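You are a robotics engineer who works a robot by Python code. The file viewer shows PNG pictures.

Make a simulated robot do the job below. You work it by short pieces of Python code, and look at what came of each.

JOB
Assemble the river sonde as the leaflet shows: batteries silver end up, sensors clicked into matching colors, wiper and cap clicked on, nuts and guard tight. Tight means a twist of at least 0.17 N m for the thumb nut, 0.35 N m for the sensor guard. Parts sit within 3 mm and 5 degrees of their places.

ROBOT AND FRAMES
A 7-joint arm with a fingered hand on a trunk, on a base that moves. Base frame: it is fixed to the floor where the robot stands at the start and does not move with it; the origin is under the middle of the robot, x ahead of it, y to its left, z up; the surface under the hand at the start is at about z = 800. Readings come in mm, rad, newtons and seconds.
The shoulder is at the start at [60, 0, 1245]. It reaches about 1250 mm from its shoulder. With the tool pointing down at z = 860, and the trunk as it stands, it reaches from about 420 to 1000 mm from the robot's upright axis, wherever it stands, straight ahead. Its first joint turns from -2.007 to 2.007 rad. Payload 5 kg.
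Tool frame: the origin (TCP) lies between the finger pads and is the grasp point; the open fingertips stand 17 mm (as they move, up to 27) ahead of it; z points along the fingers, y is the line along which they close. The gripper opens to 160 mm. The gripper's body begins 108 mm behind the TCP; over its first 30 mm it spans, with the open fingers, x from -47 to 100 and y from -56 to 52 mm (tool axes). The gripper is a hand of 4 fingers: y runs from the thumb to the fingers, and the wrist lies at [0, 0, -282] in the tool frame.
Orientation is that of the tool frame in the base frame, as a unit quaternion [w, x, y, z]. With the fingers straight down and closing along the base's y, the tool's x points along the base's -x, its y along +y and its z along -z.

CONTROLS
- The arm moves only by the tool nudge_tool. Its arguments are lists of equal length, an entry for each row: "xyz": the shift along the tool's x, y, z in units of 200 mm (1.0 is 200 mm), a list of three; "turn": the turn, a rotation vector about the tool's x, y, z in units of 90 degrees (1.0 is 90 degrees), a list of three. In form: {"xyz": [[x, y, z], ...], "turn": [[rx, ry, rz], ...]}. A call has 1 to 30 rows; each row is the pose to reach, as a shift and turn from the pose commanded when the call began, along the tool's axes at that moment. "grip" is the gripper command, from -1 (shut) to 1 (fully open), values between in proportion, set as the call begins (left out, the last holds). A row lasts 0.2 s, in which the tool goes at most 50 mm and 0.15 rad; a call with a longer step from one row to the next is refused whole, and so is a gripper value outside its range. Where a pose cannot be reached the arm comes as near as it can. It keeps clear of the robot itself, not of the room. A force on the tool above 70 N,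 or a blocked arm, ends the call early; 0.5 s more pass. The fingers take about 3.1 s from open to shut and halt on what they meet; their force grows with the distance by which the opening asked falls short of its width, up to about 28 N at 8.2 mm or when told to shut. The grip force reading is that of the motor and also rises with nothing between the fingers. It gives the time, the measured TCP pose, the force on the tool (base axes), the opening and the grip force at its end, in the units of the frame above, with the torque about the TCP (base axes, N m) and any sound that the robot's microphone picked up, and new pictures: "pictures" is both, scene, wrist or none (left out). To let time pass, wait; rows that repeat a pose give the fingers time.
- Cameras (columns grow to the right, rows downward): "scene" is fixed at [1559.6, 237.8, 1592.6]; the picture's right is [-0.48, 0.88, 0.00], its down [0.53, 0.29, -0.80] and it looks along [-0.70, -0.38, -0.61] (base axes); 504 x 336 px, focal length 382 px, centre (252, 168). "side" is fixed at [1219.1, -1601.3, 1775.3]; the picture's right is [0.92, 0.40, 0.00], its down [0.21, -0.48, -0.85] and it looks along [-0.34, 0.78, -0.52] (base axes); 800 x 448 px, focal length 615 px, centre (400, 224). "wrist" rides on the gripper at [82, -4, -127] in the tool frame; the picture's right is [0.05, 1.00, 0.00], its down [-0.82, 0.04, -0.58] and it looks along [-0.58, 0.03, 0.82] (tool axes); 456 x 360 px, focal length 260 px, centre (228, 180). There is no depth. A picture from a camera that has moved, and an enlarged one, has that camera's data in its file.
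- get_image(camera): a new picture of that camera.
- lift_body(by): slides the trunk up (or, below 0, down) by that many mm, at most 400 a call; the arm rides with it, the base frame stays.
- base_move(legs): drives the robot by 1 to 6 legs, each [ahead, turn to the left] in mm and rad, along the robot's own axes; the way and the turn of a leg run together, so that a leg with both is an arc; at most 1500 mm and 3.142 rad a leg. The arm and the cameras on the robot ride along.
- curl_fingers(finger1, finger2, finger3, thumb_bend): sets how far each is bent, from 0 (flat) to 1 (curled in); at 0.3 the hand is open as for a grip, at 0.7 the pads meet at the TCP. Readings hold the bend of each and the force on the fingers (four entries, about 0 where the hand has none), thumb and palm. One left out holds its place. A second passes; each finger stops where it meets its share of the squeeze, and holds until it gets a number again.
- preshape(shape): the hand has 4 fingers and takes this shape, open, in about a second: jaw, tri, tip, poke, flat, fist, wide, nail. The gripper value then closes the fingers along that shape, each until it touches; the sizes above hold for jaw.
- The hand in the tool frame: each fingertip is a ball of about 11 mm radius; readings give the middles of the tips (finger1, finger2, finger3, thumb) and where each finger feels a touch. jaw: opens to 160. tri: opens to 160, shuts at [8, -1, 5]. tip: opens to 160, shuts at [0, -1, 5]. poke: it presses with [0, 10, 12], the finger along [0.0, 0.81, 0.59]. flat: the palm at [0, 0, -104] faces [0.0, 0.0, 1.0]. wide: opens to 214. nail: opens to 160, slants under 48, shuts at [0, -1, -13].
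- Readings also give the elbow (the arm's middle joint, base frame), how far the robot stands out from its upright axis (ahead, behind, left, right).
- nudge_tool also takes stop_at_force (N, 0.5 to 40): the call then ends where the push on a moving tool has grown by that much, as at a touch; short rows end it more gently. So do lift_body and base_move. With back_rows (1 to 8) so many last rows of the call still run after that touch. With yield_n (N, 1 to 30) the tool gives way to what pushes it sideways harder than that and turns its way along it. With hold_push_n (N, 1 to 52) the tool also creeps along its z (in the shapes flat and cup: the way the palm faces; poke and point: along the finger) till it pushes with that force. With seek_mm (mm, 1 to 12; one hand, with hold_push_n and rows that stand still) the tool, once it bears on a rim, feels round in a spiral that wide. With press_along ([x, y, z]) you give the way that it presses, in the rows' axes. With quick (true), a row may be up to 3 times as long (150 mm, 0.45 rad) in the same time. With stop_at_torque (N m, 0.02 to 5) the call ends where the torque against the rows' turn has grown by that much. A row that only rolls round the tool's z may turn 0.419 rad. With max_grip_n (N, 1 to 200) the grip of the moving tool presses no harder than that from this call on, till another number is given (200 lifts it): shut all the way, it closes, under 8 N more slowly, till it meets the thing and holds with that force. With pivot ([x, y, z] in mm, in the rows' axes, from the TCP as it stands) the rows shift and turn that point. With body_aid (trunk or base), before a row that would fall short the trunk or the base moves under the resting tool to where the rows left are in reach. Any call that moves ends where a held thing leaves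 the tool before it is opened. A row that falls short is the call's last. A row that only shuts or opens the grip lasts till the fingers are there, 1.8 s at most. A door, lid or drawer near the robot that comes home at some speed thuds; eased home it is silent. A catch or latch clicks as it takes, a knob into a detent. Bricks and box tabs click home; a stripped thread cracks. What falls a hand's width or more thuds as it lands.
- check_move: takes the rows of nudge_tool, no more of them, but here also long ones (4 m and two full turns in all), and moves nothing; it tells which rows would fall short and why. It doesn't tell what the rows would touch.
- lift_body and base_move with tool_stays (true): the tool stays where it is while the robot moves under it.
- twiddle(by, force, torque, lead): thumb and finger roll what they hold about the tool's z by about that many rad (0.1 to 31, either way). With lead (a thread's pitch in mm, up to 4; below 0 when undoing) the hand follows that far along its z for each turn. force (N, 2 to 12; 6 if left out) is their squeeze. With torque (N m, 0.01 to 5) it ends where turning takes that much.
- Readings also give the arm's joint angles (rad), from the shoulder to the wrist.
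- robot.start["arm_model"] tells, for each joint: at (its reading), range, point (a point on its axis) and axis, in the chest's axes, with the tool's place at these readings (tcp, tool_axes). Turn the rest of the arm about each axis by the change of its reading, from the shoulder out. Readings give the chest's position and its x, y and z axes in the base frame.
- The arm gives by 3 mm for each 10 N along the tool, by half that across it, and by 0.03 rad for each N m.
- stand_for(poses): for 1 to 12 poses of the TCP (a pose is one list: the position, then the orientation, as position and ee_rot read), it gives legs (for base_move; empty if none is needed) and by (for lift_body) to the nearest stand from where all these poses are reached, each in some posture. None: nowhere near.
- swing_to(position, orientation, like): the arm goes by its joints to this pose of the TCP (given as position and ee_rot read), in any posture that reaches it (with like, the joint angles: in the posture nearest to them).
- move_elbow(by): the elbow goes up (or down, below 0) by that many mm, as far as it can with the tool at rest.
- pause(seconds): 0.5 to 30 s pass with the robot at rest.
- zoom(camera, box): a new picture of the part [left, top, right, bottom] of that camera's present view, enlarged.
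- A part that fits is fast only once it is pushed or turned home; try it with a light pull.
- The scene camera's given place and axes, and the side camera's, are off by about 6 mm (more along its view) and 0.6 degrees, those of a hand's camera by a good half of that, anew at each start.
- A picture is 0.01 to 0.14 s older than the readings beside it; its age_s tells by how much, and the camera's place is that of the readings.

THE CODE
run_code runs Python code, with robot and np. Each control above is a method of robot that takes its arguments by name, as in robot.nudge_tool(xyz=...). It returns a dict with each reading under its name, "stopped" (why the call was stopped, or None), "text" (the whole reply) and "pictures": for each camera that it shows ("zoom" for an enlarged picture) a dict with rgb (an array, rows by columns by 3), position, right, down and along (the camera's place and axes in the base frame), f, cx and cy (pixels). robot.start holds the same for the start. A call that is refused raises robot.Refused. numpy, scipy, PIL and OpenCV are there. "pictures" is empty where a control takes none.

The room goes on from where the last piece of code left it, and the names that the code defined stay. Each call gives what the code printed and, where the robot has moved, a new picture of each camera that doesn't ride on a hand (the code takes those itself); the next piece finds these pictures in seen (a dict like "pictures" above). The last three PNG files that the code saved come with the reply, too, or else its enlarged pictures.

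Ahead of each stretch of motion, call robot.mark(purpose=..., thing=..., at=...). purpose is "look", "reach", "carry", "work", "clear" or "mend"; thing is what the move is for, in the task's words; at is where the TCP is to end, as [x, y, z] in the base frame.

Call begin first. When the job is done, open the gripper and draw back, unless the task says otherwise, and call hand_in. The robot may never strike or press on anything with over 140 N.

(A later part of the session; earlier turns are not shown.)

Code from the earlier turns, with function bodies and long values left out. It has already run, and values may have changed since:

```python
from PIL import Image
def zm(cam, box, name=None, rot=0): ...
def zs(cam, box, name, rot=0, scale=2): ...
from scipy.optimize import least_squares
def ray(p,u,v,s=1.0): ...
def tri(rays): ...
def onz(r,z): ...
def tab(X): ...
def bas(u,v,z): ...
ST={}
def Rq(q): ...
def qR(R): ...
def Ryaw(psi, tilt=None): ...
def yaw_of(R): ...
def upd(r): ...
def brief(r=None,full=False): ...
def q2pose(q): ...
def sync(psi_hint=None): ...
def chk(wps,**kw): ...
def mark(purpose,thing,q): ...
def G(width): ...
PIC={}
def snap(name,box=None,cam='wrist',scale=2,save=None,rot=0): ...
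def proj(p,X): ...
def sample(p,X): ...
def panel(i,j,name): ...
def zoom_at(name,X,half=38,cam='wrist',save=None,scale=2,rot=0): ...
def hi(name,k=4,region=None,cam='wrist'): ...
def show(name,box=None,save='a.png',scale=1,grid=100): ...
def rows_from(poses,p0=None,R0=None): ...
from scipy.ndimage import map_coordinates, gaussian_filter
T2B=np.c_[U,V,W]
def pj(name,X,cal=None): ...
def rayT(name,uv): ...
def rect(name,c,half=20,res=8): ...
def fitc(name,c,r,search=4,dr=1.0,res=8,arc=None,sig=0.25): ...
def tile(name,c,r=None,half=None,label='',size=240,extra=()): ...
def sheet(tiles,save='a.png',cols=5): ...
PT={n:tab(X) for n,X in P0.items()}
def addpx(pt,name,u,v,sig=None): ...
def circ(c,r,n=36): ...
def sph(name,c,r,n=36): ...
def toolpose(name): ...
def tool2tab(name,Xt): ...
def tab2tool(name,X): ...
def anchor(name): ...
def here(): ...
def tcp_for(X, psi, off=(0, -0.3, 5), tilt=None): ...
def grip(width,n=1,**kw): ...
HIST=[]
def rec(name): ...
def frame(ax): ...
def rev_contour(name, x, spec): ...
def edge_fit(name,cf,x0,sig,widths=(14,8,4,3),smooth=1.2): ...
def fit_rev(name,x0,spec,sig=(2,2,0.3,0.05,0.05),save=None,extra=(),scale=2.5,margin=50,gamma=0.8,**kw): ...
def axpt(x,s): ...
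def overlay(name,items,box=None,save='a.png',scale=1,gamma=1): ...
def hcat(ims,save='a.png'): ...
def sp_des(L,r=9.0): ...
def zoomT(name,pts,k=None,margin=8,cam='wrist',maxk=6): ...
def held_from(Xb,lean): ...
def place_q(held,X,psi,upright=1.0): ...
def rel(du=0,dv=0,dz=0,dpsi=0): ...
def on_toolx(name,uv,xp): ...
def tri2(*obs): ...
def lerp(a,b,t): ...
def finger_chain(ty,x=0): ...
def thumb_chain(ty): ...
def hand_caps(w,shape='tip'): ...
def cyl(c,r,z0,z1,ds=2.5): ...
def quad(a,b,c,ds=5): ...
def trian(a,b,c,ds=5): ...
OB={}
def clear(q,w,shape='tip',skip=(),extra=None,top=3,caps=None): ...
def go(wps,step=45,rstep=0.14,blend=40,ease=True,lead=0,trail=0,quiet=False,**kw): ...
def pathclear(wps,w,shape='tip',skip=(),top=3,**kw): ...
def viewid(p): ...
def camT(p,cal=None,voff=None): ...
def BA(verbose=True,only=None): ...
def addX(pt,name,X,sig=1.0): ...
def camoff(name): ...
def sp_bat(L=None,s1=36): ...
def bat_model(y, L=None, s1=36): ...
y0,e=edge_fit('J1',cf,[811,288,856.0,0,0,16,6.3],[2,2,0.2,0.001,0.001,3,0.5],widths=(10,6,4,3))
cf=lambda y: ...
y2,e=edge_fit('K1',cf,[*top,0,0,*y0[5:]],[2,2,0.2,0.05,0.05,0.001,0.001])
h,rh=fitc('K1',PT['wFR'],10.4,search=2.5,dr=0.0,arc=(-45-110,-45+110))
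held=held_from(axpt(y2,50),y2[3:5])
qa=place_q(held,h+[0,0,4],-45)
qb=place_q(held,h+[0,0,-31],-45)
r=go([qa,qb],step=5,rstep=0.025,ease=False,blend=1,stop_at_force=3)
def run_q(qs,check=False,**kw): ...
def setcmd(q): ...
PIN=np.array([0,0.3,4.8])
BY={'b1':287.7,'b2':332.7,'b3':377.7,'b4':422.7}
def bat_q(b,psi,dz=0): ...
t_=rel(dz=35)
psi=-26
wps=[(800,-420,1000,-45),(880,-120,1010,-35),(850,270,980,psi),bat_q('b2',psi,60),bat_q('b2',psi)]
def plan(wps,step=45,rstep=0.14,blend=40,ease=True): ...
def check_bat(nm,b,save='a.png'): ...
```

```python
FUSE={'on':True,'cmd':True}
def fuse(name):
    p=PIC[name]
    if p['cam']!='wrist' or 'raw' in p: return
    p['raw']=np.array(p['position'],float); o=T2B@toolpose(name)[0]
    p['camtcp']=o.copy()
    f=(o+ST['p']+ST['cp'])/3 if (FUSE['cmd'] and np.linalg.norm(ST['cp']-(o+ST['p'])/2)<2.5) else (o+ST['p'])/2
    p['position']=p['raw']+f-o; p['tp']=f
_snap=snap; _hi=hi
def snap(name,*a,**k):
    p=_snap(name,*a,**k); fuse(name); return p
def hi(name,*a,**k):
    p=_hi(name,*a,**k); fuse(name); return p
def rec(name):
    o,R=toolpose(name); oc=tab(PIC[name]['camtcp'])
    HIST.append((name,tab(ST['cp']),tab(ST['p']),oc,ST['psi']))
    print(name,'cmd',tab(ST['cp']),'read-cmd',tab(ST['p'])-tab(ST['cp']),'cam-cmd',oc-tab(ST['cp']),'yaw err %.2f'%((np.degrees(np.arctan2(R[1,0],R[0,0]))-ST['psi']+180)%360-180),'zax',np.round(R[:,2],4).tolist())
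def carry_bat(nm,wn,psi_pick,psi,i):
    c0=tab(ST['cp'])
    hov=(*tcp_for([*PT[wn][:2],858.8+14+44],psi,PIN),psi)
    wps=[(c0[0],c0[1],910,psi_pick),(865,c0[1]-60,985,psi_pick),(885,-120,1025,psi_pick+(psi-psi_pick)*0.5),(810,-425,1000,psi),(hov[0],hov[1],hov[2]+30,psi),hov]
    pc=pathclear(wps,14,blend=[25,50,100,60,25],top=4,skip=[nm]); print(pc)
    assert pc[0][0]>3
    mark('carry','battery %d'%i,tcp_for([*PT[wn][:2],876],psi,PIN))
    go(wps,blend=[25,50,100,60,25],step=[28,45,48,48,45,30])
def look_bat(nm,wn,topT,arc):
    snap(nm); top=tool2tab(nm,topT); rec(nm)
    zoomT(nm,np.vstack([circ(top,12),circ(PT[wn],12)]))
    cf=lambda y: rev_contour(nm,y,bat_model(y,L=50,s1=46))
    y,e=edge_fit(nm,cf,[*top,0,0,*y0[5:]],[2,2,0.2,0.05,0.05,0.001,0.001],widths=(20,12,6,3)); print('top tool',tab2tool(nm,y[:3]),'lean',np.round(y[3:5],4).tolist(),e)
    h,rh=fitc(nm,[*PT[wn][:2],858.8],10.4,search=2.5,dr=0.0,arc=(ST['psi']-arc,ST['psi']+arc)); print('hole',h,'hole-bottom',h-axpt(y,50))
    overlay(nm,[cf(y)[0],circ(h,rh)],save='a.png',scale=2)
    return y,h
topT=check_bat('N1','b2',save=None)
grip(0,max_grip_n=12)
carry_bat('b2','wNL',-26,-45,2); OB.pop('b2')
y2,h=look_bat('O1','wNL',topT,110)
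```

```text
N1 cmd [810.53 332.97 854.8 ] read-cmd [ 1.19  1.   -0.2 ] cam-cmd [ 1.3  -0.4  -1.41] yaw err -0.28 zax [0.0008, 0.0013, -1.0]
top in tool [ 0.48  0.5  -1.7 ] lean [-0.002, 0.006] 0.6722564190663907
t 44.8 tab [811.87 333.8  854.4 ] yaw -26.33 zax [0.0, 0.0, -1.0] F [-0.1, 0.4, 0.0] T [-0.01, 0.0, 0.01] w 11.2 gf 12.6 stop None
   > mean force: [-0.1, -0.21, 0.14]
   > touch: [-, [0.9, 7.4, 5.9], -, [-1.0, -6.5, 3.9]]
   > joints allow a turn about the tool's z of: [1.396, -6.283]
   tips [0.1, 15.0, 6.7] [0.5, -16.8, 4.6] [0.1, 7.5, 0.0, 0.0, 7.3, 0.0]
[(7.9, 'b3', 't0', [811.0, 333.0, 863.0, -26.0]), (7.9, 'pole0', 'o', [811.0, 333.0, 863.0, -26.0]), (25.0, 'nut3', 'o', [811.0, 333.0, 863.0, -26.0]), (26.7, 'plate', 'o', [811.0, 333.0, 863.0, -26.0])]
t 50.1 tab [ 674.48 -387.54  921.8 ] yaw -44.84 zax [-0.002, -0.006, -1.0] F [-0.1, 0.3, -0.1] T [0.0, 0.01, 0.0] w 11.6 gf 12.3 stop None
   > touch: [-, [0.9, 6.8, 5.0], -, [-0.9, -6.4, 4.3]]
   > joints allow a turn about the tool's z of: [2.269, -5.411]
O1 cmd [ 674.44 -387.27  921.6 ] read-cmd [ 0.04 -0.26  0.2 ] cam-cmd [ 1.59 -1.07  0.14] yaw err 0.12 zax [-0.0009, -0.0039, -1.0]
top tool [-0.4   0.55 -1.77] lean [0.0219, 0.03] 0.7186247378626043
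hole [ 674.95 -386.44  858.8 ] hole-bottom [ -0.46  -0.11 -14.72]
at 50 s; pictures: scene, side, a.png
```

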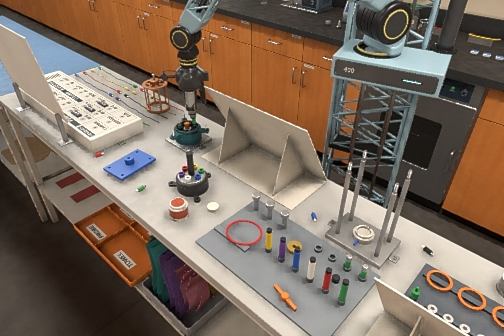

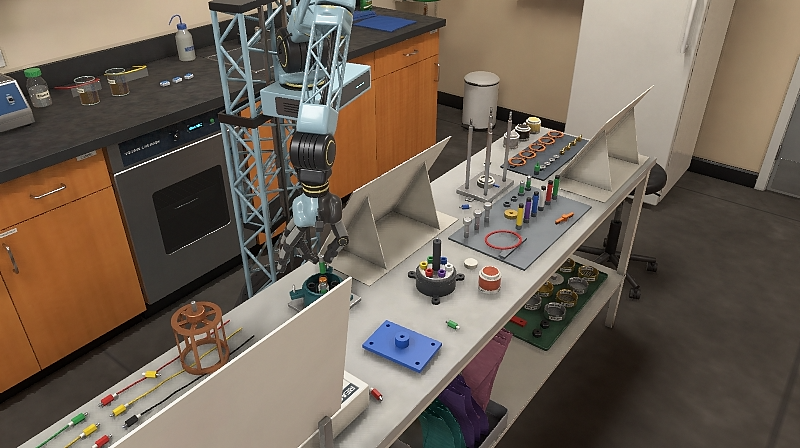

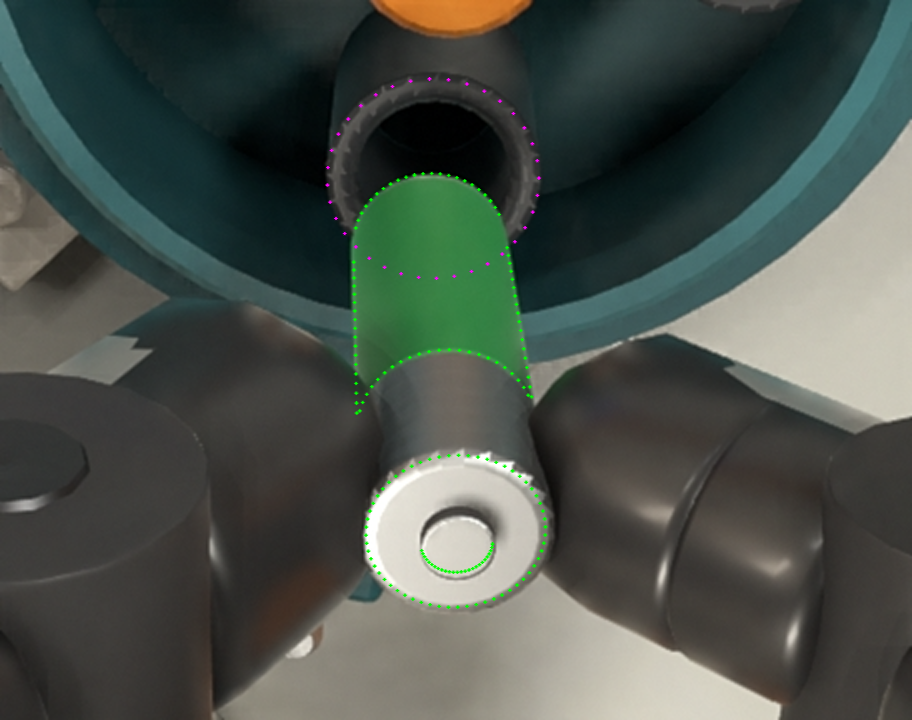

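```python
def insert_bat(y,h,psi):
    held=held_from(axpt(y,50),y[3:5])
    qa=place_q(held,h+[0,0,4],psi); qb=place_q(held,h+[0,0,-31],psi)
    r=go([qa,qb],step=5,rstep=0.025,ease=False,blend=1,stop_at_force=3)
    zb=(tab(ST['p'])+T2B.T@ST['R'].apply(held[0]))[2]; print('bottom z',zb,r['finger forces']); return zb
def release(thing,w,dz,**kw):
    t_=rel(dz=dz); mark('clear',thing,t_)
    return go([(*t_[:4],np.zeros(3))],lead=1,grip=G(w),**kw)
zb=insert_bat(y2,h+[0.2,-0.2,0],-45)
if zb<833.5:
    OB['bNL']=cyl(PT['wNL'],7,858,882)
    release('battery 2',22,35)
    zoomT('P1',circ([694,-407,865],50)); rec('P1'); show('P1',save='b.png',scale=1.5)
    psi=-32
    wps=[(800,-410,1000,-45),(880,-120,1010,-38),(855,340,985,psi),bat_q('b4',psi,60),bat_q('b4',psi)]
    pc=pathclear(wps,24,blend=[70,100,50,25],top=5,skip=['b4']); print(pc)
    assert pc[0][0]>3
    mark('reach','battery 3',bat_q('b4',psi))
    go(wps,blend=[70,100,50,25],step=[45,48,48,35,20])
    topT=check_bat('Q1','b4')
```

```text
t 52.8 tab [ 675.52 -387.15  880.8 ] yaw -45.15 zax [-0.021, -0.034, -0.999] F [0.5, 0.7, 0.3] T [0.01, 0.03, -0.04] w 11.8 gf 12.5 stop stopped in row 10: the force on the tool changed by as much as was asked; the commanded pose now lies on the row's line, as far along as the tool got
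   > touch: [-, [1.1, 7.7, 3.7], -, [-1.0, -6.0, 3.7]]
   > joints allow a turn about the tool's z of: [2.269, -5.585]
   > stopped in row 10: the force on the tool changed by as much as was asked; the commanded pose now lies on the row's line, as far along as the tool got
bottom z 832.7033818341314 [0.0, 11.0, 0.1, 0.0, 10.9, 0.1]
t 54.5 tab [ 673.23 -386.73  916.1 ] yaw -45.26 zax [-0.002, -0.006, -1.0] F [-1.0, -0.2, -0.3] T [0.0, 0.04, 0.01] w 23.2 gf 0.0 stop None
   > joints allow a turn about the tool's z of: [2.269, -5.411]
P1 cmd [ 675.23 -386.14  915.76] read-cmd [-2.   -0.59  0.34] cam-cmd [-0.41  0.38 -0.42] yaw err -0.19 zax [-0.0013, -0.0044, -1.0]
[(-6.7, 'pole0', 'o', [831.0, 384.0, 947.0, -32.0]), (6.8, 'b3', 'f0', [811.0, 423.0, 855.0, -32.0]), (17.0, 'pole1', 'o', [811.0, 423.0, 891.0, -32.0]), (18.3, 'plate', 'o', [811.0, 423.0, 855.0, -32.0]), (23.3, 'bNL', 'f0', [682.0, -387.0, 920.0, -45.0])]
Traceback (most recent call last):
  File "code39", line 18, in <module>
    assert pc[0][0]>3
           ^^^^^^^^^^
AssertionError
at 55 s; pictures: scene, side, b.png
```

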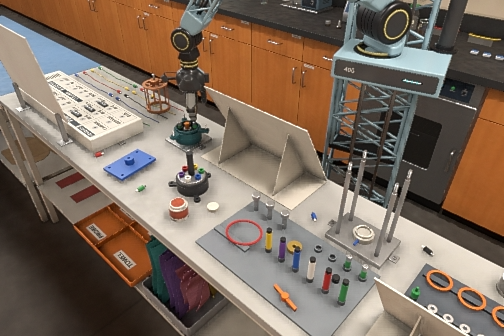

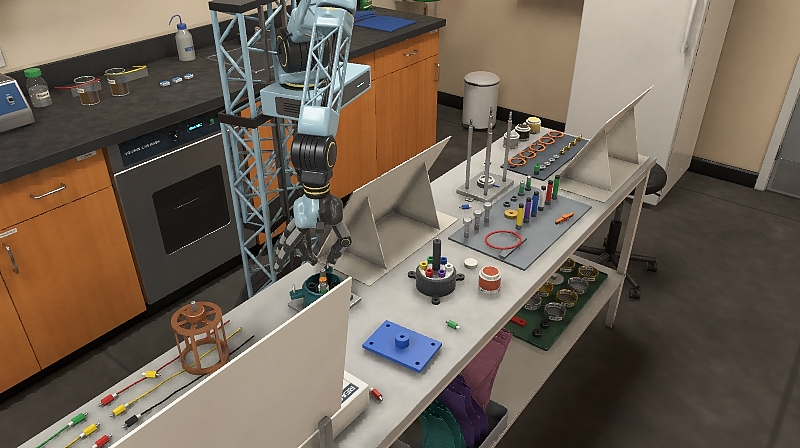

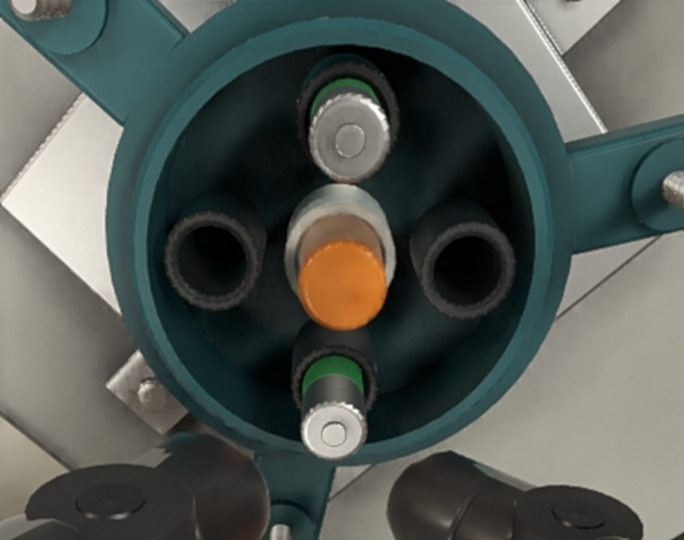

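```python
psi=-30
wps=[(800,-410,1000,-45),(880,-120,1010,-35),(880,300,975,-15),(835,421,935,-24),bat_q('b4',psi,48),bat_q('b4',psi)]
bl=[70,100,60,30,20]
pc=pathclear(wps,24,blend=bl,top=5,skip=['b4']); print(pc)
assert pc[0][0]>3 and all(d>12 for d,n,_,_ in pc if 'pole' in n)
mark('reach','battery 3',bat_q('b4',psi))
go(wps,blend=bl,step=[45,48,48,40,28,20])
topT=check_bat('Q1','b4')
```

```text
[(5.7, 'b3', 'f0', [811.0, 423.0, 855.0, -30.0]), (14.8, 'pole0', 'o', [822.0, 422.0, 918.0, -27.0]), (18.4, 'plate', 'o', [811.0, 423.0, 855.0, -30.0]), (18.8, 'pole1', 'o', [811.0, 423.0, 876.0, -30.0]), (23.2, 'bNL', 'f0', [682.0, -387.0, 920.0, -45.0])]
t 60.6 tab [811.52 422.43 854.2 ] yaw -29.82 zax [-0.001, -0.004, -1.0] F [0.1, -0.1, -0.6] T [-0.01, -0.02, 0.02] w 22.7 gf 0.0 stop None
   > joints allow a turn about the tool's z of: [1.047, -6.283]
Q1 cmd [810.55 422.96 854.8 ] read-cmd [ 0.97 -0.53 -0.6 ] cam-cmd [ 1.34  0.16 -1.24] yaw err 0.26 zax [-0.0001, -0.0039, -1.0]
top in tool [-1.06 -0.17 -1.8 ] lean [-0.004, 0.004] 0.5264113337418633
at 61 s; pictures: scene, side, a.png
```

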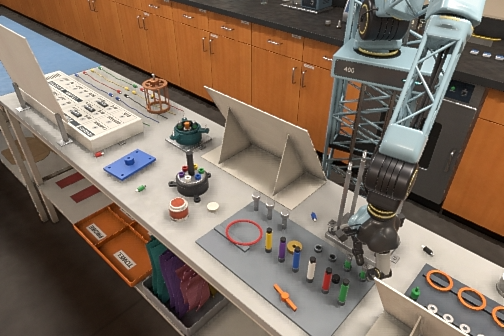

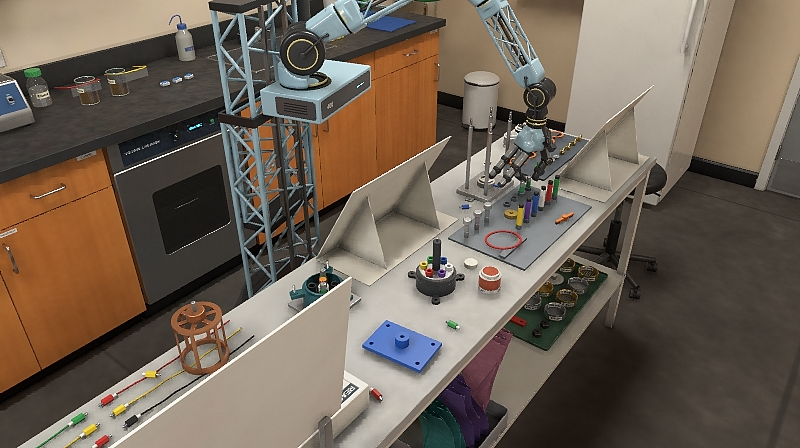

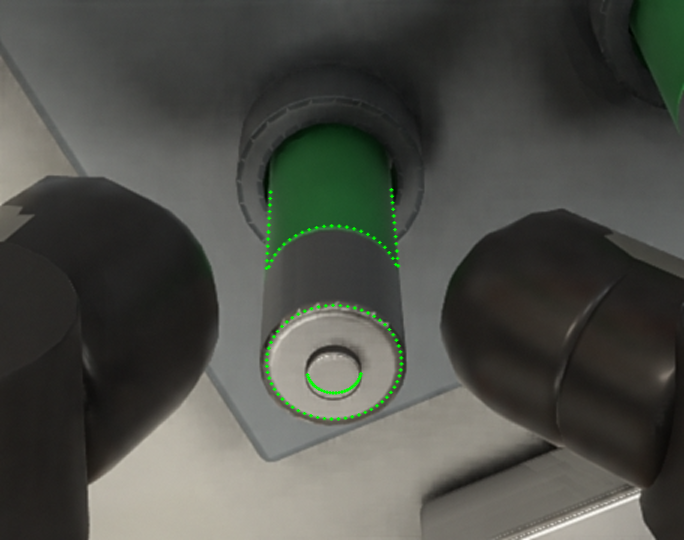

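```python
def pathclear(wps,w,shape='tip',skip=(),top=3,held=None,**kw):
    qs=plan(wps,step=12,rstep=0.05,**kw); res={}
    caps=hand_caps(w,shape)+([(np.array(a,float),np.array(b,float),r_,'held') for a,b,r_ in held] if held else [])
    for q in qs:
        for d,n,part in clear((*q[:4],q[4:]),w,shape,skip,top=4,caps=caps):
            if n not in res or d<res[n][0]: res[n]=(d,n,part,np.round(q[:4]).tolist())
    return sorted(res.values())[:top]
def clear(q,w,shape='tip',skip=(),extra=None,top=3,caps=None):
    R=T2B.T@Ryaw(q[3],q[4] if len(q)>4 else None).as_matrix(); o=np.array(q[:3]); out=[]
    caps=caps or hand_caps(w,shape)
    for n,P in {**OB,**(extra or {})}.items():
        if n in skip: continue
        Pt=(P-o)@R; Pt=Pt[(np.abs(Pt[:,0])<160)&(np.abs(Pt[:,1])<190)&(Pt[:,2]<220)]
        if not len(Pt): continue
        best=(1e9,'')
        for a,b,r_,nm in caps:
            d=b-a; t=np.clip((Pt-a)@d/(d@d+1e-9),0,1); m=np.linalg.norm(Pt-a-t[:,None]*d,axis=1).min()-r_
            if m<best[0]: best=(m,nm)
        out.append((round(float(best[0]),1),n,best[1]))
    return sorted(out)[:top]
HB=[((0,0,5),(0,0,43),7)]
def carry_bat2(nm,wn,pre,psi,i):
    hov=(*tcp_for([*PT[wn][:2],858.8+14+44],psi,PIN),psi)
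    wps=pre+[(885,-120,1030,psi-20),(815,-425,1000,psi),(hov[0],hov[1],hov[2]+35,psi),hov]
    bl=[20,35,60][:len(pre)]+[100,60,25]
    pc=pathclear(wps,14,blend=bl,top=6,skip=[nm,wn,'tray'],held=HB); print(pc)
    assert pc[0][0]>3 and all(d>12 for d,n,_,_ in pc if 'pole' in n or 'leaf' in n)
    mark('carry','battery %d'%i,tcp_for([*PT[wn][:2],876],psi,PIN))
    go(wps,blend=bl,step=[28,38,45][:len(pre)]+[48,48,45,30])
grip(0,max_grip_n=12)
c0=tab(ST['cp'])
carry_bat2('b4','wNR',[(c0[0],c0[1],905,-30),(835,421,960,-22),(875,300,1000,-8)],45,3); OB.pop('b4')
y2,h=look_bat('R1','wNR',topT,110)
```

```text
t 62.9 tab [811.54 422.33 854.1 ] yaw -29.82 zax [-0.001, -0.006, -1.0] F [0.7, -0.1, -0.9] T [-0.03, 0.07, -0.04] w 10.7 gf 12.7 stop None
   > mean force: [0.07, -0.3, 0.18]
   > touch: [-, [-0.2, 6.0, 6.2], -, [-0.4, -7.6, 4.2]]
   > joints allow a turn about the tool's z of: [1.047, -6.283]
   tips [-0.5, 14.1, 5.9] [-0.3, -17.5, 2.8] [0.0, 10.6, 0.0, 0.0, 10.3, 0.0]
[(9.3, 'b3', 'f0', [811.0, 423.0, 861.0, -30.0]), (12.7, 'des', 'held', [674.0, -427.0, 922.0, 45.0]), (14.1, 'pole0', 'o', [822.0, 422.0, 931.0, -26.0]), (15.8, 'base', 'held', [674.0, -427.0, 922.0, 45.0]), (18.8, 'pole1', 'o', [811.0, 423.0, 861.0, -30.0]), (25.0, 'plate', 'o', [811.0, 423.0, 861.0, -30.0])]
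t 68.8 tab [ 673.29 -424.81  921.  ] yaw 44.80 zax [-0.002, -0.001, -1.0] F [0.1, -0.3, 0.5] T [-0.01, 0.01, 0.02] w 10.9 gf 11.5 stop None
   > touch: [-, [0.2, 6.3, 6.3], -, [0.2, -6.8, 4.2]]
   > joints allow a turn about the tool's z of: [3.84, -3.84]
R1 cmd [ 674.04 -426.92  921.6 ] read-cmd [-0.75  2.11 -0.6 ] cam-cmd [-1.12  1.09 -0.17] yaw err -0.18 zax [-0.0021, -0.0019, -1.0]
top tool [-1.26  0.08 -1.84] lean [-0.0402, 0.0259] 0.5363905247163725
hole [ 674.36 -427.78  858.8 ] hole-bottom [  3.78  -2.27 -14.44]
at 69 s; pictures: scene, side, a.png
```

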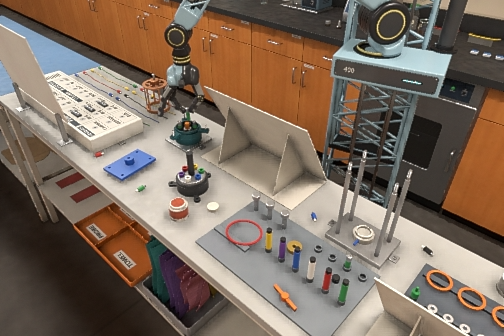

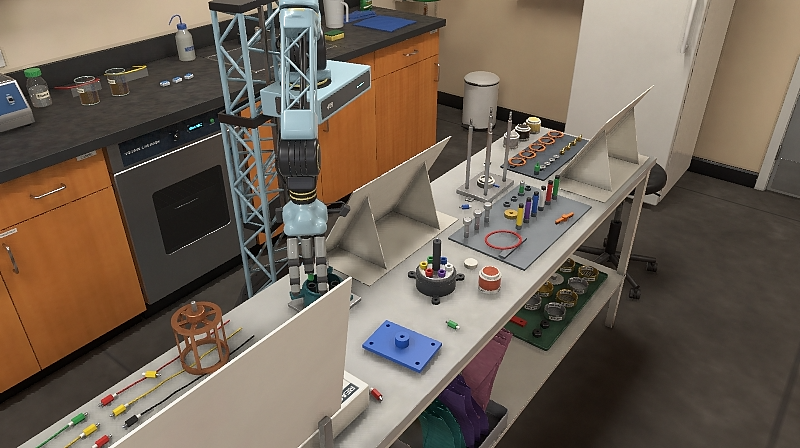

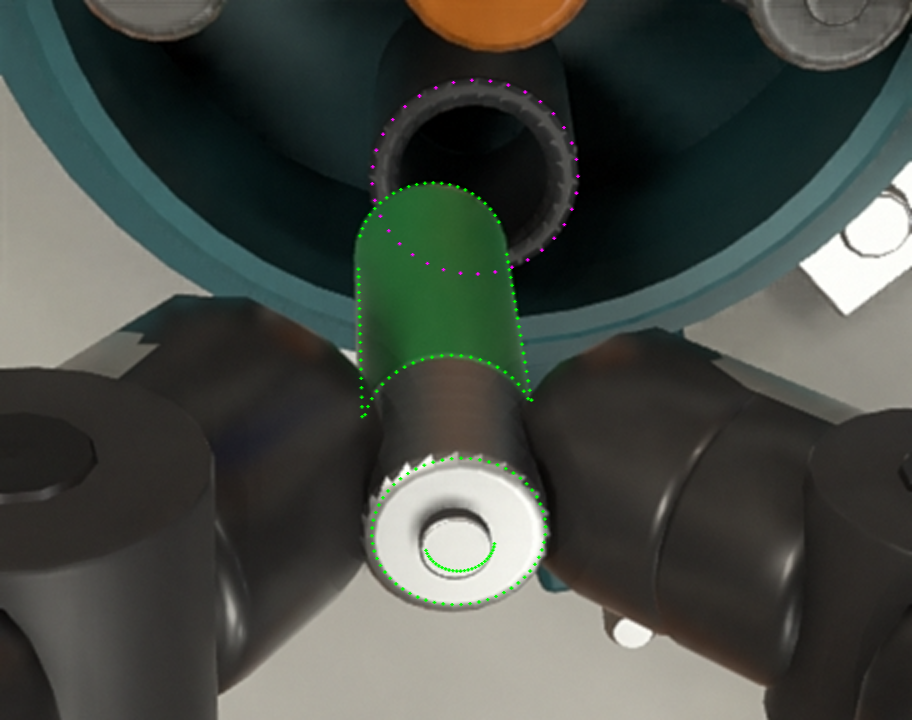

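```python
zb=insert_bat(y2,h,45)
if zb<833.5:
    OB['bNR']=cyl(PT['wNR'],7,858,882)
    release('battery 3',22,35)
    zoomT('S1',circ([694,-407,865],50)); rec('S1'); show('S1',save='b.png',scale=1.5)
    psi=3
    wps=[(810,-425,1000,40),(885,-120,1010,25),(870,290,975,psi),bat_q('b3',psi,55),bat_q('b3',psi)]
    bl=[70,100,50,25]
    pc=pathclear(wps,24,blend=bl,top=5,skip=['b3']); print(pc)
    assert pc[0][0]>3 and all(d>12 for d,n,_,_ in pc if 'pole' in n)
    mark('reach','battery 4',bat_q('b3',psi))
    go(wps,blend=bl,step=[45,48,48,35,22])
    topT=check_bat('T1','b3')
```

```text
t 71.5 tab [ 675.2  -428.45  879.4 ] yaw 44.91 zax [0.036, -0.03, -0.999] F [0.0, 0.5, 0.2] T [0.01, 0.03, -0.01] w 10.8 gf 12.4 stop stopped in row 10: the force on the tool changed by as much as was asked; the commanded pose now lies on the row's line, as far along as the tool got
   > touch: [-, [0.1, 7.5, 6.5], -, [-0.4, -7.0, 4.3]]
   > joints allow a turn about the tool's z of: [3.84, -3.84]
   > stopped in row 10: the force on the tool changed by as much as was asked; the commanded pose now lies on the row's line, as far along as the tool got
bottom z 830.929321279329 [0.0, 10.5, 0.0, 0.0, 10.9, 0.1]
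t 73.2 tab [ 675.12 -428.16  914.  ] yaw 44.80 zax [-0.002, -0.001, -1.0] F [-0.4, -0.7, -0.6] T [0.01, 0.02, 0.06] w 21.9 gf 0.2 stop None
   > joints allow a turn about the tool's z of: [3.84, -3.84]
S1 cmd [ 675.87 -427.94  914.44] read-cmd [-0.76 -0.22 -0.44] cam-cmd [-0.02  1.9   0.35] yaw err -0.19 zax [-0.0009, -0.0005, -1.0]
[(21.7, 'bNR', 't0', [681.0, -428.0, 918.0, 45.0]), (23.5, 'bFR', 'f0', [681.0, -428.0, 918.0, 45.0]), (23.9, 'bNL', 't0', [681.0, -428.0, 918.0, 45.0]), (26.8, 'pole1', 'body', [810.0, 378.0, 860.0, 3.0]), (27.2, 'weight', 'o', [810.0, 378.0, 855.0, 3.0])]
t 78.7 tab [810.21 379.01 853.2 ] yaw 2.94 zax [0.0, -0.002, -1.0] F [0.4, 0.0, 0.5] T [0.0, -0.04, -0.02] w 21.4 gf 0.2 stop None
   > joints allow a turn about the tool's z of: [1.745, -5.76]
T1 cmd [810.38 378.   854.8 ] read-cmd [-0.17  1.01 -1.6 ] cam-cmd [ 1.76  1.03 -1.71] yaw err 0.01 zax [0.0004, -0.0025, -1.0]
top in tool [-1.9   0.32 -2.5 ] lean [0.005, -0.007] 0.7490051744355004
at 79 s; pictures: scene, side, b.png, a.png
```

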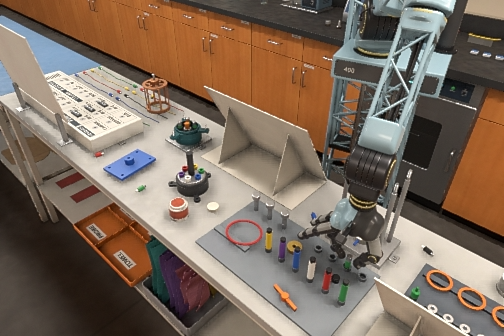

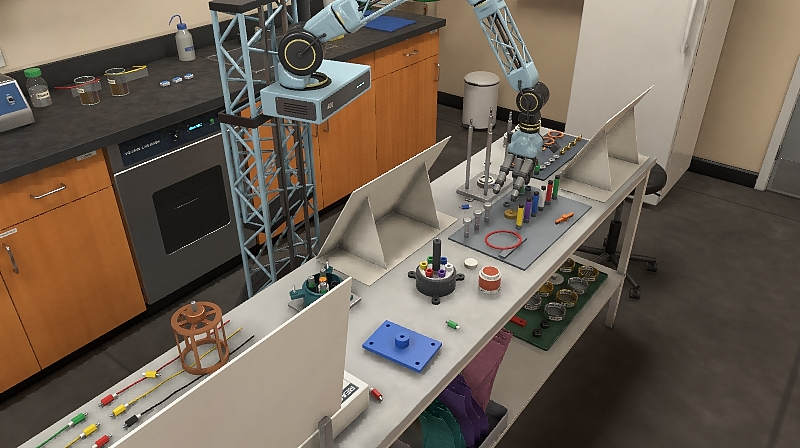

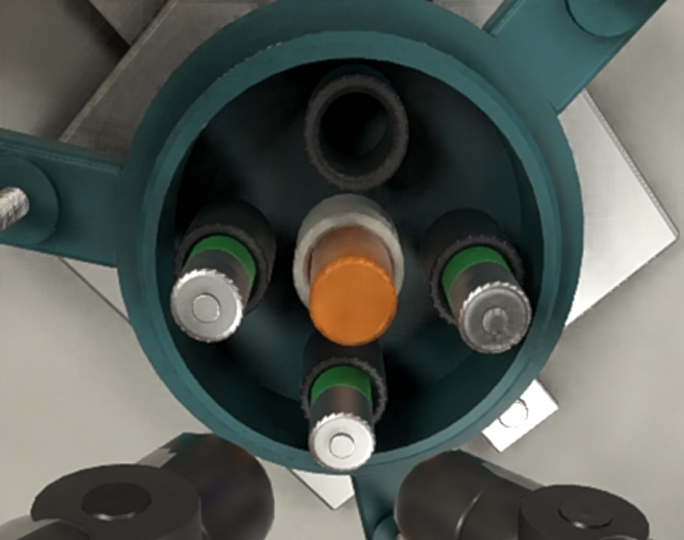

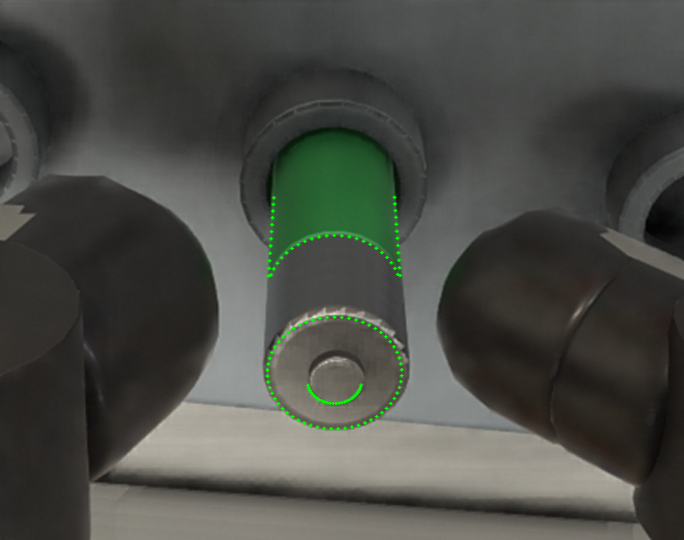

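```python
topT=np.array([-1.3,0.3,-2.6])
grip(0,max_grip_n=12)
c0=tab(ST['cp'])
carry_bat2('b3','wFL',[(c0[0],c0[1],915,3),(862,300,995,8)],45,4); OB.pop('b3')
y2,h=look_bat('U1','wFL',topT,110)
```

```text
t 80.0 tab [810.02 378.96 853.1 ] yaw 2.94 zax [0.0, -0.002, -1.0] F [-0.3, -0.4, 0.2] T [-0.01, -0.01, 0.0] w 9.4 gf 12.4 stop None
   > mean force: [0.01, 0.05, 0.2]
   > touch: [-, [-1.7, 7.5, 6.3], -, [0.7, -6.9, 3.9]]
   > joints allow a turn about the tool's z of: [1.745, -5.76]
   tips [0.2, 13.8, 5.6] [-0.8, -16.9, 4.0] [0.0, 11.3, 0.0, 0.0, 11.0, 0.0]
[(11.9, 'des', 'held', [713.0, -387.0, 922.0, 45.0]), (16.3, 'base', 'held', [713.0, -387.0, 922.0, 45.0]), (25.2, 'bNL', 'held', [713.0, -387.0, 922.0, 45.0]), (26.2, 'bFR', 'held', [713.0, -387.0, 922.0, 45.0]), (26.8, 'pole1', 'body', [810.0, 378.0, 861.0, 3.0]), (28.4, 'head', 'held', [870.0, -181.0, 1023.0, 29.0])]
t 85.5 tab [ 714.37 -386.48  921.3 ] yaw 44.80 zax [0.002, -0.003, -1.0] F [0.7, -0.6, -0.5] T [-0.01, 0.0, -0.01] w 9.5 gf 12.1 stop None
   > touch: [-, [-1.6, 7.2, 6.0], -, [1.5, -7.2, 3.4]]
   > joints allow a turn about the tool's z of: [3.665, -3.84]
U1 cmd [ 713.47 -386.84  921.6 ] read-cmd [ 0.9   0.37 -0.3 ] cam-cmd [ 1.33  1.44 -0.36] yaw err -0.31 zax [0.0008, -0.0031, -1.0]
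top tool [-1.01  0.53 -2.68] lean [-0.0314, 0.0239] 0.6192335449915793
hole [ 713.49 -387.21  858.8 ] hole-bottom [  1.2   -1.08 -15.3 ]
at 86 s; pictures: scene, side, a.png
```

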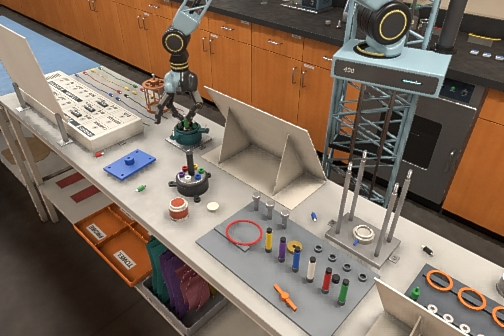

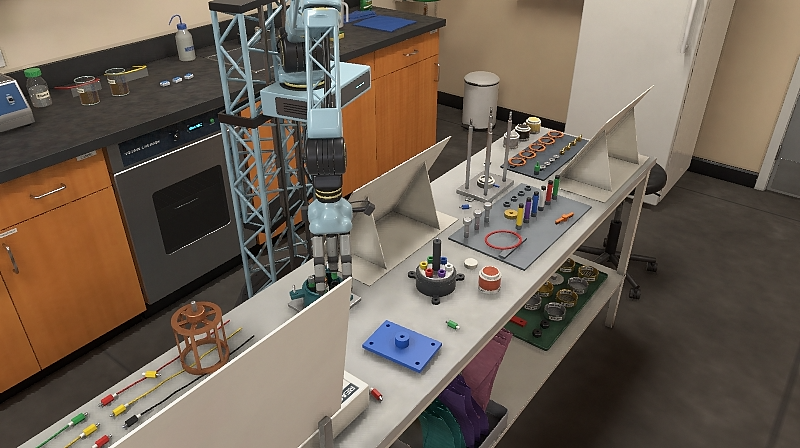

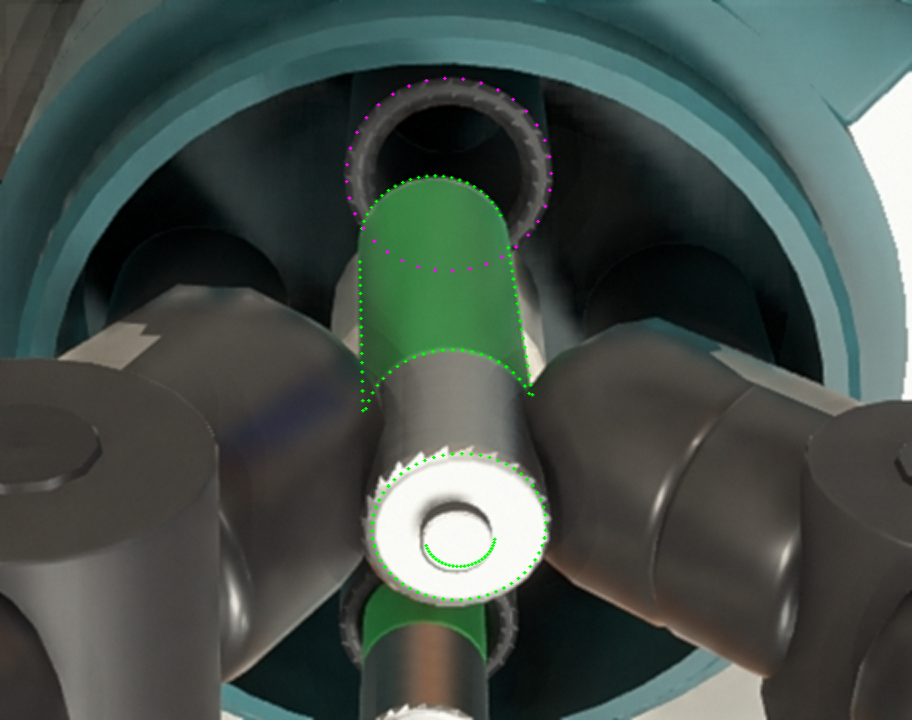

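```python
zb=insert_bat(y2,h,45)
if zb<833.5:
    OB['bFL']=cyl(PT['wFL'],7,858,882)
    release('battery 4',22,40)
    zoomT('V1',circ([694,-407,860],56)); rec('V1'); show('V1',save='b.png',scale=2)
    zoomT('V_sc',circ([694,-407,850],75),cam='scene'); show('V_sc',save='a.png',scale=2.4)
    zoomT('Vr_sc',circ([905,100,812],60),cam='scene'); zoomT('Vr_sd',circ([905,100,812],60),cam='side')
    hcat([overlay('Vr_sc',[],save=None,scale=2),overlay('Vr_sd',[],[150,50,650,400],save=None,scale=1.9)],'c.png')
```

```text
t 88.3 tab [ 712.83 -387.3   879.1 ] yaw 45.27 zax [0.029, -0.03, -0.999] F [1.2, -1.9, 1.0] T [0.0, -0.01, -0.02] w 9.9 gf 11.9 stop stopped in row 10: the force on the tool changed by as much as was asked; the commanded pose now lies on the row's line, as far along as the tool got
   > touch: [-, [0.2, 7.0, 6.5], -, [1.4, -7.6, 5.3]]
   > joints allow a turn about the tool's z of: [3.84, -4.014]
   > stopped in row 10: the force on the tool changed by as much as was asked; the commanded pose now lies on the row's line, as far along as the tool got
bottom z 831.5848138206909 [0.1, 12.6, 0.1, 0.0, 12.5, 0.0]
t 90.2 tab [ 711.81 -385.82  919.3 ] yaw 44.91 zax [0.001, -0.002, -1.0] F [0.4, 0.2, -0.6] T [0.0, -0.05, -0.05] w 24.6 gf 0.0 stop None
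   > joints allow a turn about the tool's z of: [3.665, -3.84]
V1 cmd [ 713.18 -386.79  919.1 ] read-cmd [-1.36  0.97  0.2 ] cam-cmd [-1.11  1.07 -0.75] yaw err -0.11 zax [0.0005, -0.0012, -1.0]
at 90 s; pictures: scene, side, b.png, a.png, c.png
```

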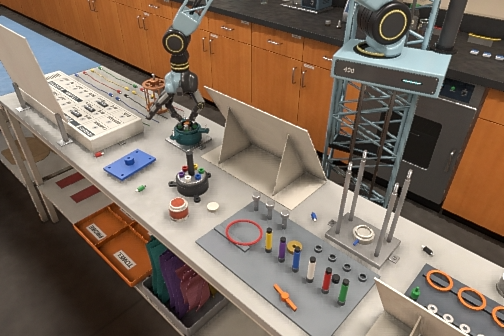

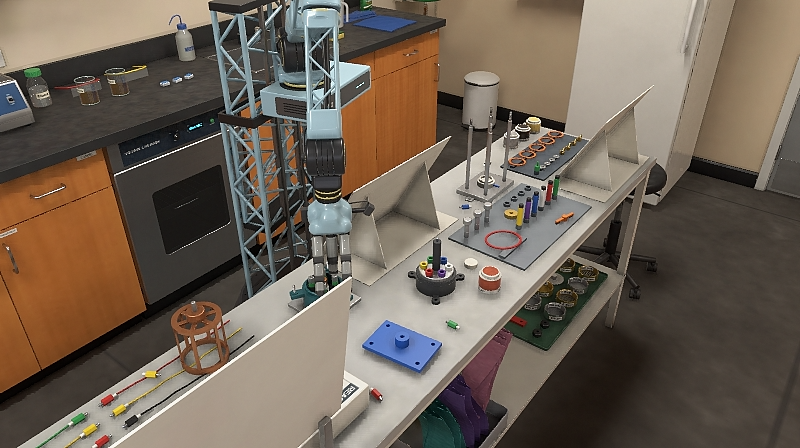

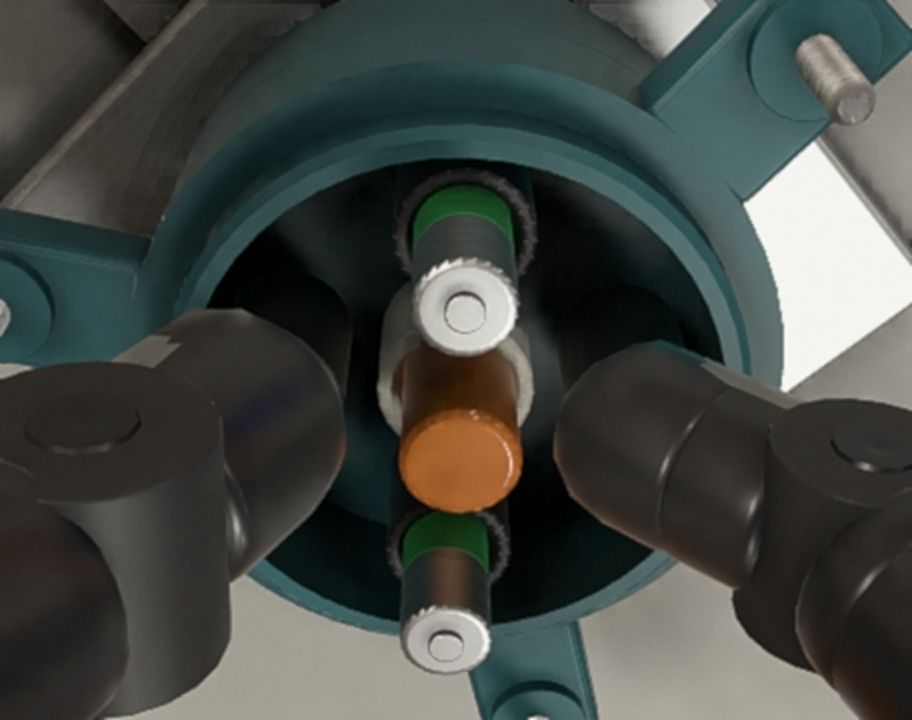

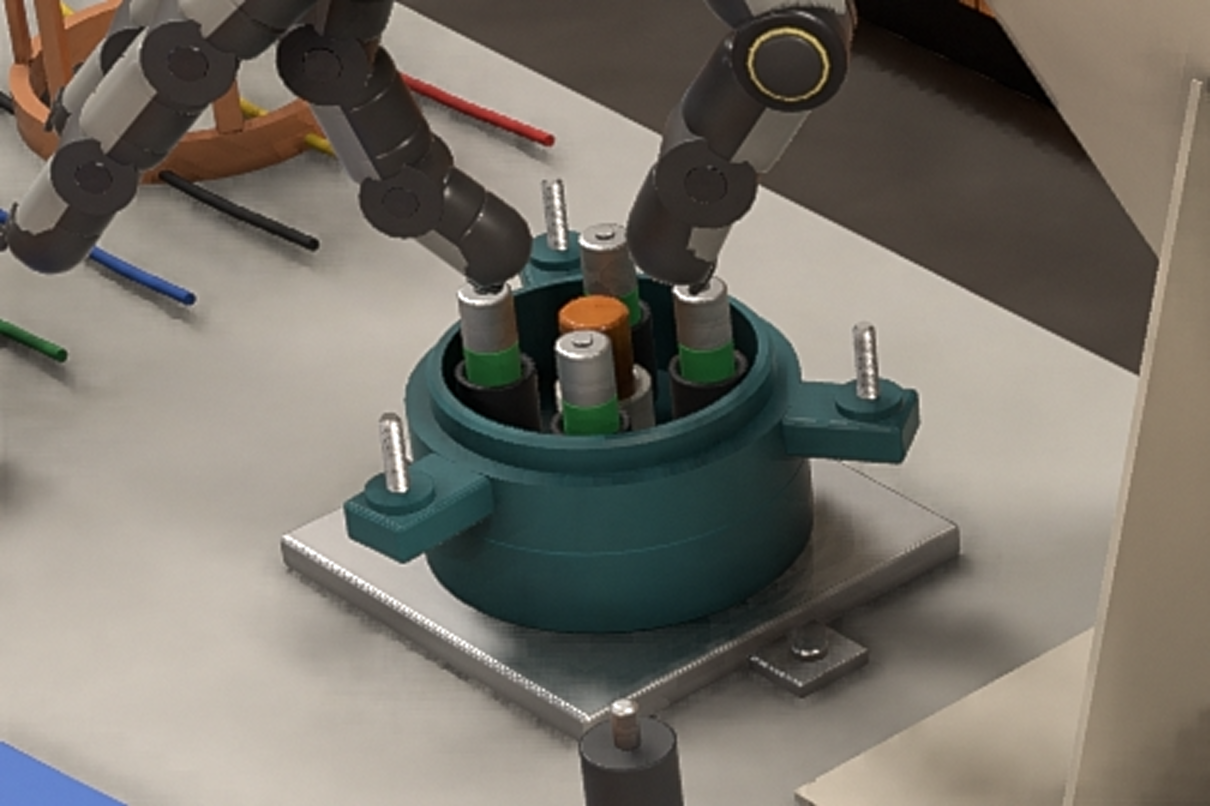

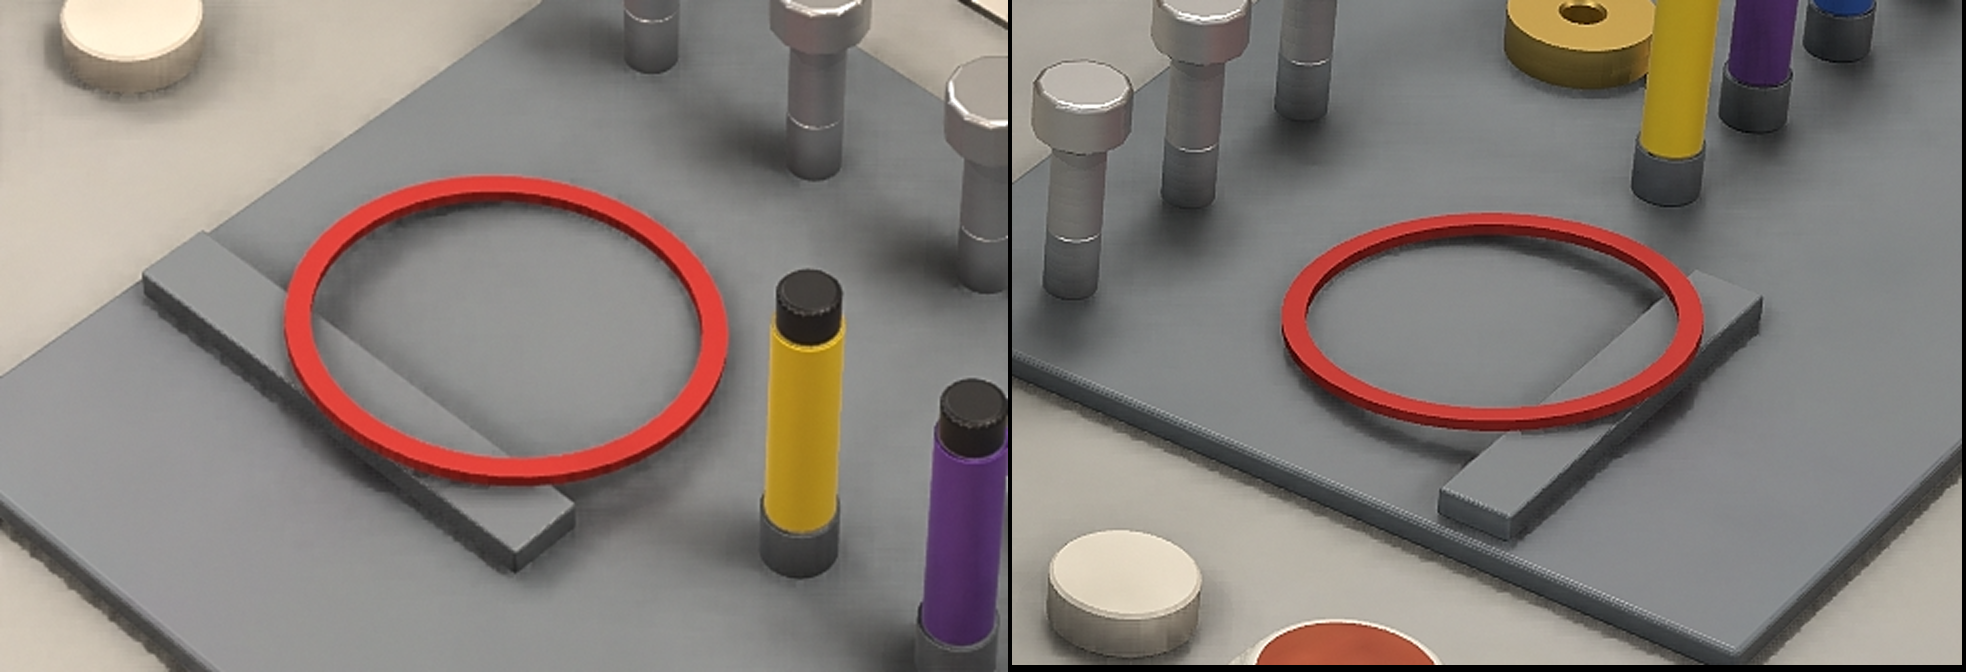

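```python
def multi_fit(names,cf,x0,sig,widths=(10,6,4,3),smooth=1.0,shift_sig=None,cal=None):
    # cf(name,x)->(P,T); each picture also gets a small 2-D shift (px) with prior shift_sig[name]
    x0=np.array(x0,float); n=len(x0); sig=np.array(sig,float)
    ss=np.concatenate([[ (shift_sig or {}).get(k,1e-3)]*2 for k in names]); x=np.r_[x0,np.zeros(2*len(names))]
    ims={k:gaussian_filter(np.sqrt(PIC[k]['rgb'].astype(np.float32)+8),(smooth,smooth,0)) for k in names}
    for w_ in widths:
        tg={}
        for i,k in enumerate(names):
            P,Tn=cf(k,x[:n]); uv=pj(k,P); t=pj(k,P+0.1*Tn)-uv; t/=np.linalg.norm(t,axis=1)[:,None]; nrm=np.c_[-t[:,1],t[:,0]]
            uv=uv+x[n+2*i:n+2*i+2]
            o=np.arange(-w_-0.5,w_+0.6,0.25); S=uv[:,None,:]+o[None,:,None]*nrm[:,None,:]-0.5
            prof=np.stack([map_coordinates(ims[k][...,ch],[S[...,1],S[...,0]],order=1,mode='nearest') for ch in range(3)],-1)
            g=np.linalg.norm(prof[:,4:]-prof[:,:-4],axis=2); oo=o[2:-2]
            j=(g*np.exp(-0.5*(oo/(0.9*w_))**2)).argmax(1); gm=g[np.arange(len(j)),j]
            H,Wd=ims[k].shape[:2]; inside=(uv[:,0]>2)&(uv[:,0]<Wd-2)&(uv[:,1]>2)&(uv[:,1]<H-2)
            tg[k]=(uv+oo[j][:,None]*nrm,nrm,np.clip(gm/0.3,0.05,1)*inside)
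        def f(y):
            out=[(y[:n]-x0)/sig,y[n:]/ss]
            for i,k in enumerate(names):
                t_,nrm,wt=tg[k]; r=((pj(k,cf(k,y[:n])[0])+y[n+2*i:n+2*i+2]-t_)*nrm).sum(1)*wt
                out.append(np.sign(r)*np.sqrt(np.log1p((r/(0.25*w_))**2))*0.25*w_/1.5)
            return np.concatenate(out)
        x=least_squares(f,x,x_scale=np.maximum(np.r_[sig,ss],1e-3)).x
    err={k:round(float(np.median(np.abs(((pj(k,cf(k,x[:n])[0])+x[n+2*i:n+2*i+2]-tg[k][0])*tg[k][1]).sum(1)))),2) for i,k in enumerate(names)}
    return x[:n],x[n:].reshape(-1,2),err
def ring_spec(ro,ri,t): return [('c',0,ro,95,265),('c',t,ro,-70,70),('c',0,ri,-85,85),('c',t,ri,110,250)]
cf=lambda k,y: rev_contour(k,y,ring_spec(*y[5:8]))
names=['B','C','Vr_sc','Vr_sd']
yr,sh,err=multi_fit(names,cf,[905.5,101,812,0.07,0,48,42.5,3],[3,3,3,.05,.05,2,2,1],widths=(14,8,5,3,3),shift_sig={k:0.3 for k in names}); print(yr[:3],np.round(yr[3:],3).tolist(),sh,err)
ims=[]
for k in ['C','Vr_sc']:
    P=cf(k,yr)[0]; uv=pj(k,P); ims.append(overlay(k,[P],np.r_[uv.min(0)-20,uv.max(0)+20],save=None,scale=800/(np.ptp(uv[:,0])+40)))
hcat(ims)
# base rim
def base_spec(y): return [('c',0,y[5],-80,80),('c',0,y[6],-80,80),('c',y[7],y[8],-75,75)]
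cfb=lambda k,y: rev_contour(k,y,base_spec(y))
for k in ['E','V1','S1']:
    Image.fromarray(rect(k,[694.1,-407,862],56,5)).save('r_%s.png'%k)
hcat([rect(k,[694.1,-407,862],56,5) for k in ['E','S1','V_sc']],'b.png')
```

```text
[906.18 101.21 814.86] [0.117, 0.007, 51.433, 45.441, -0.196] [[0.03 0.29]
 [0.24 0.15]
 [0.23 0.3 ]
 [0.08 0.06]] {'B': 0.43, 'C': 0.7, 'Vr_sc': 0.45, 'Vr_sd': 0.63}
at 90 s; pictures: r_V1.png, r_S1.png, b.png
```

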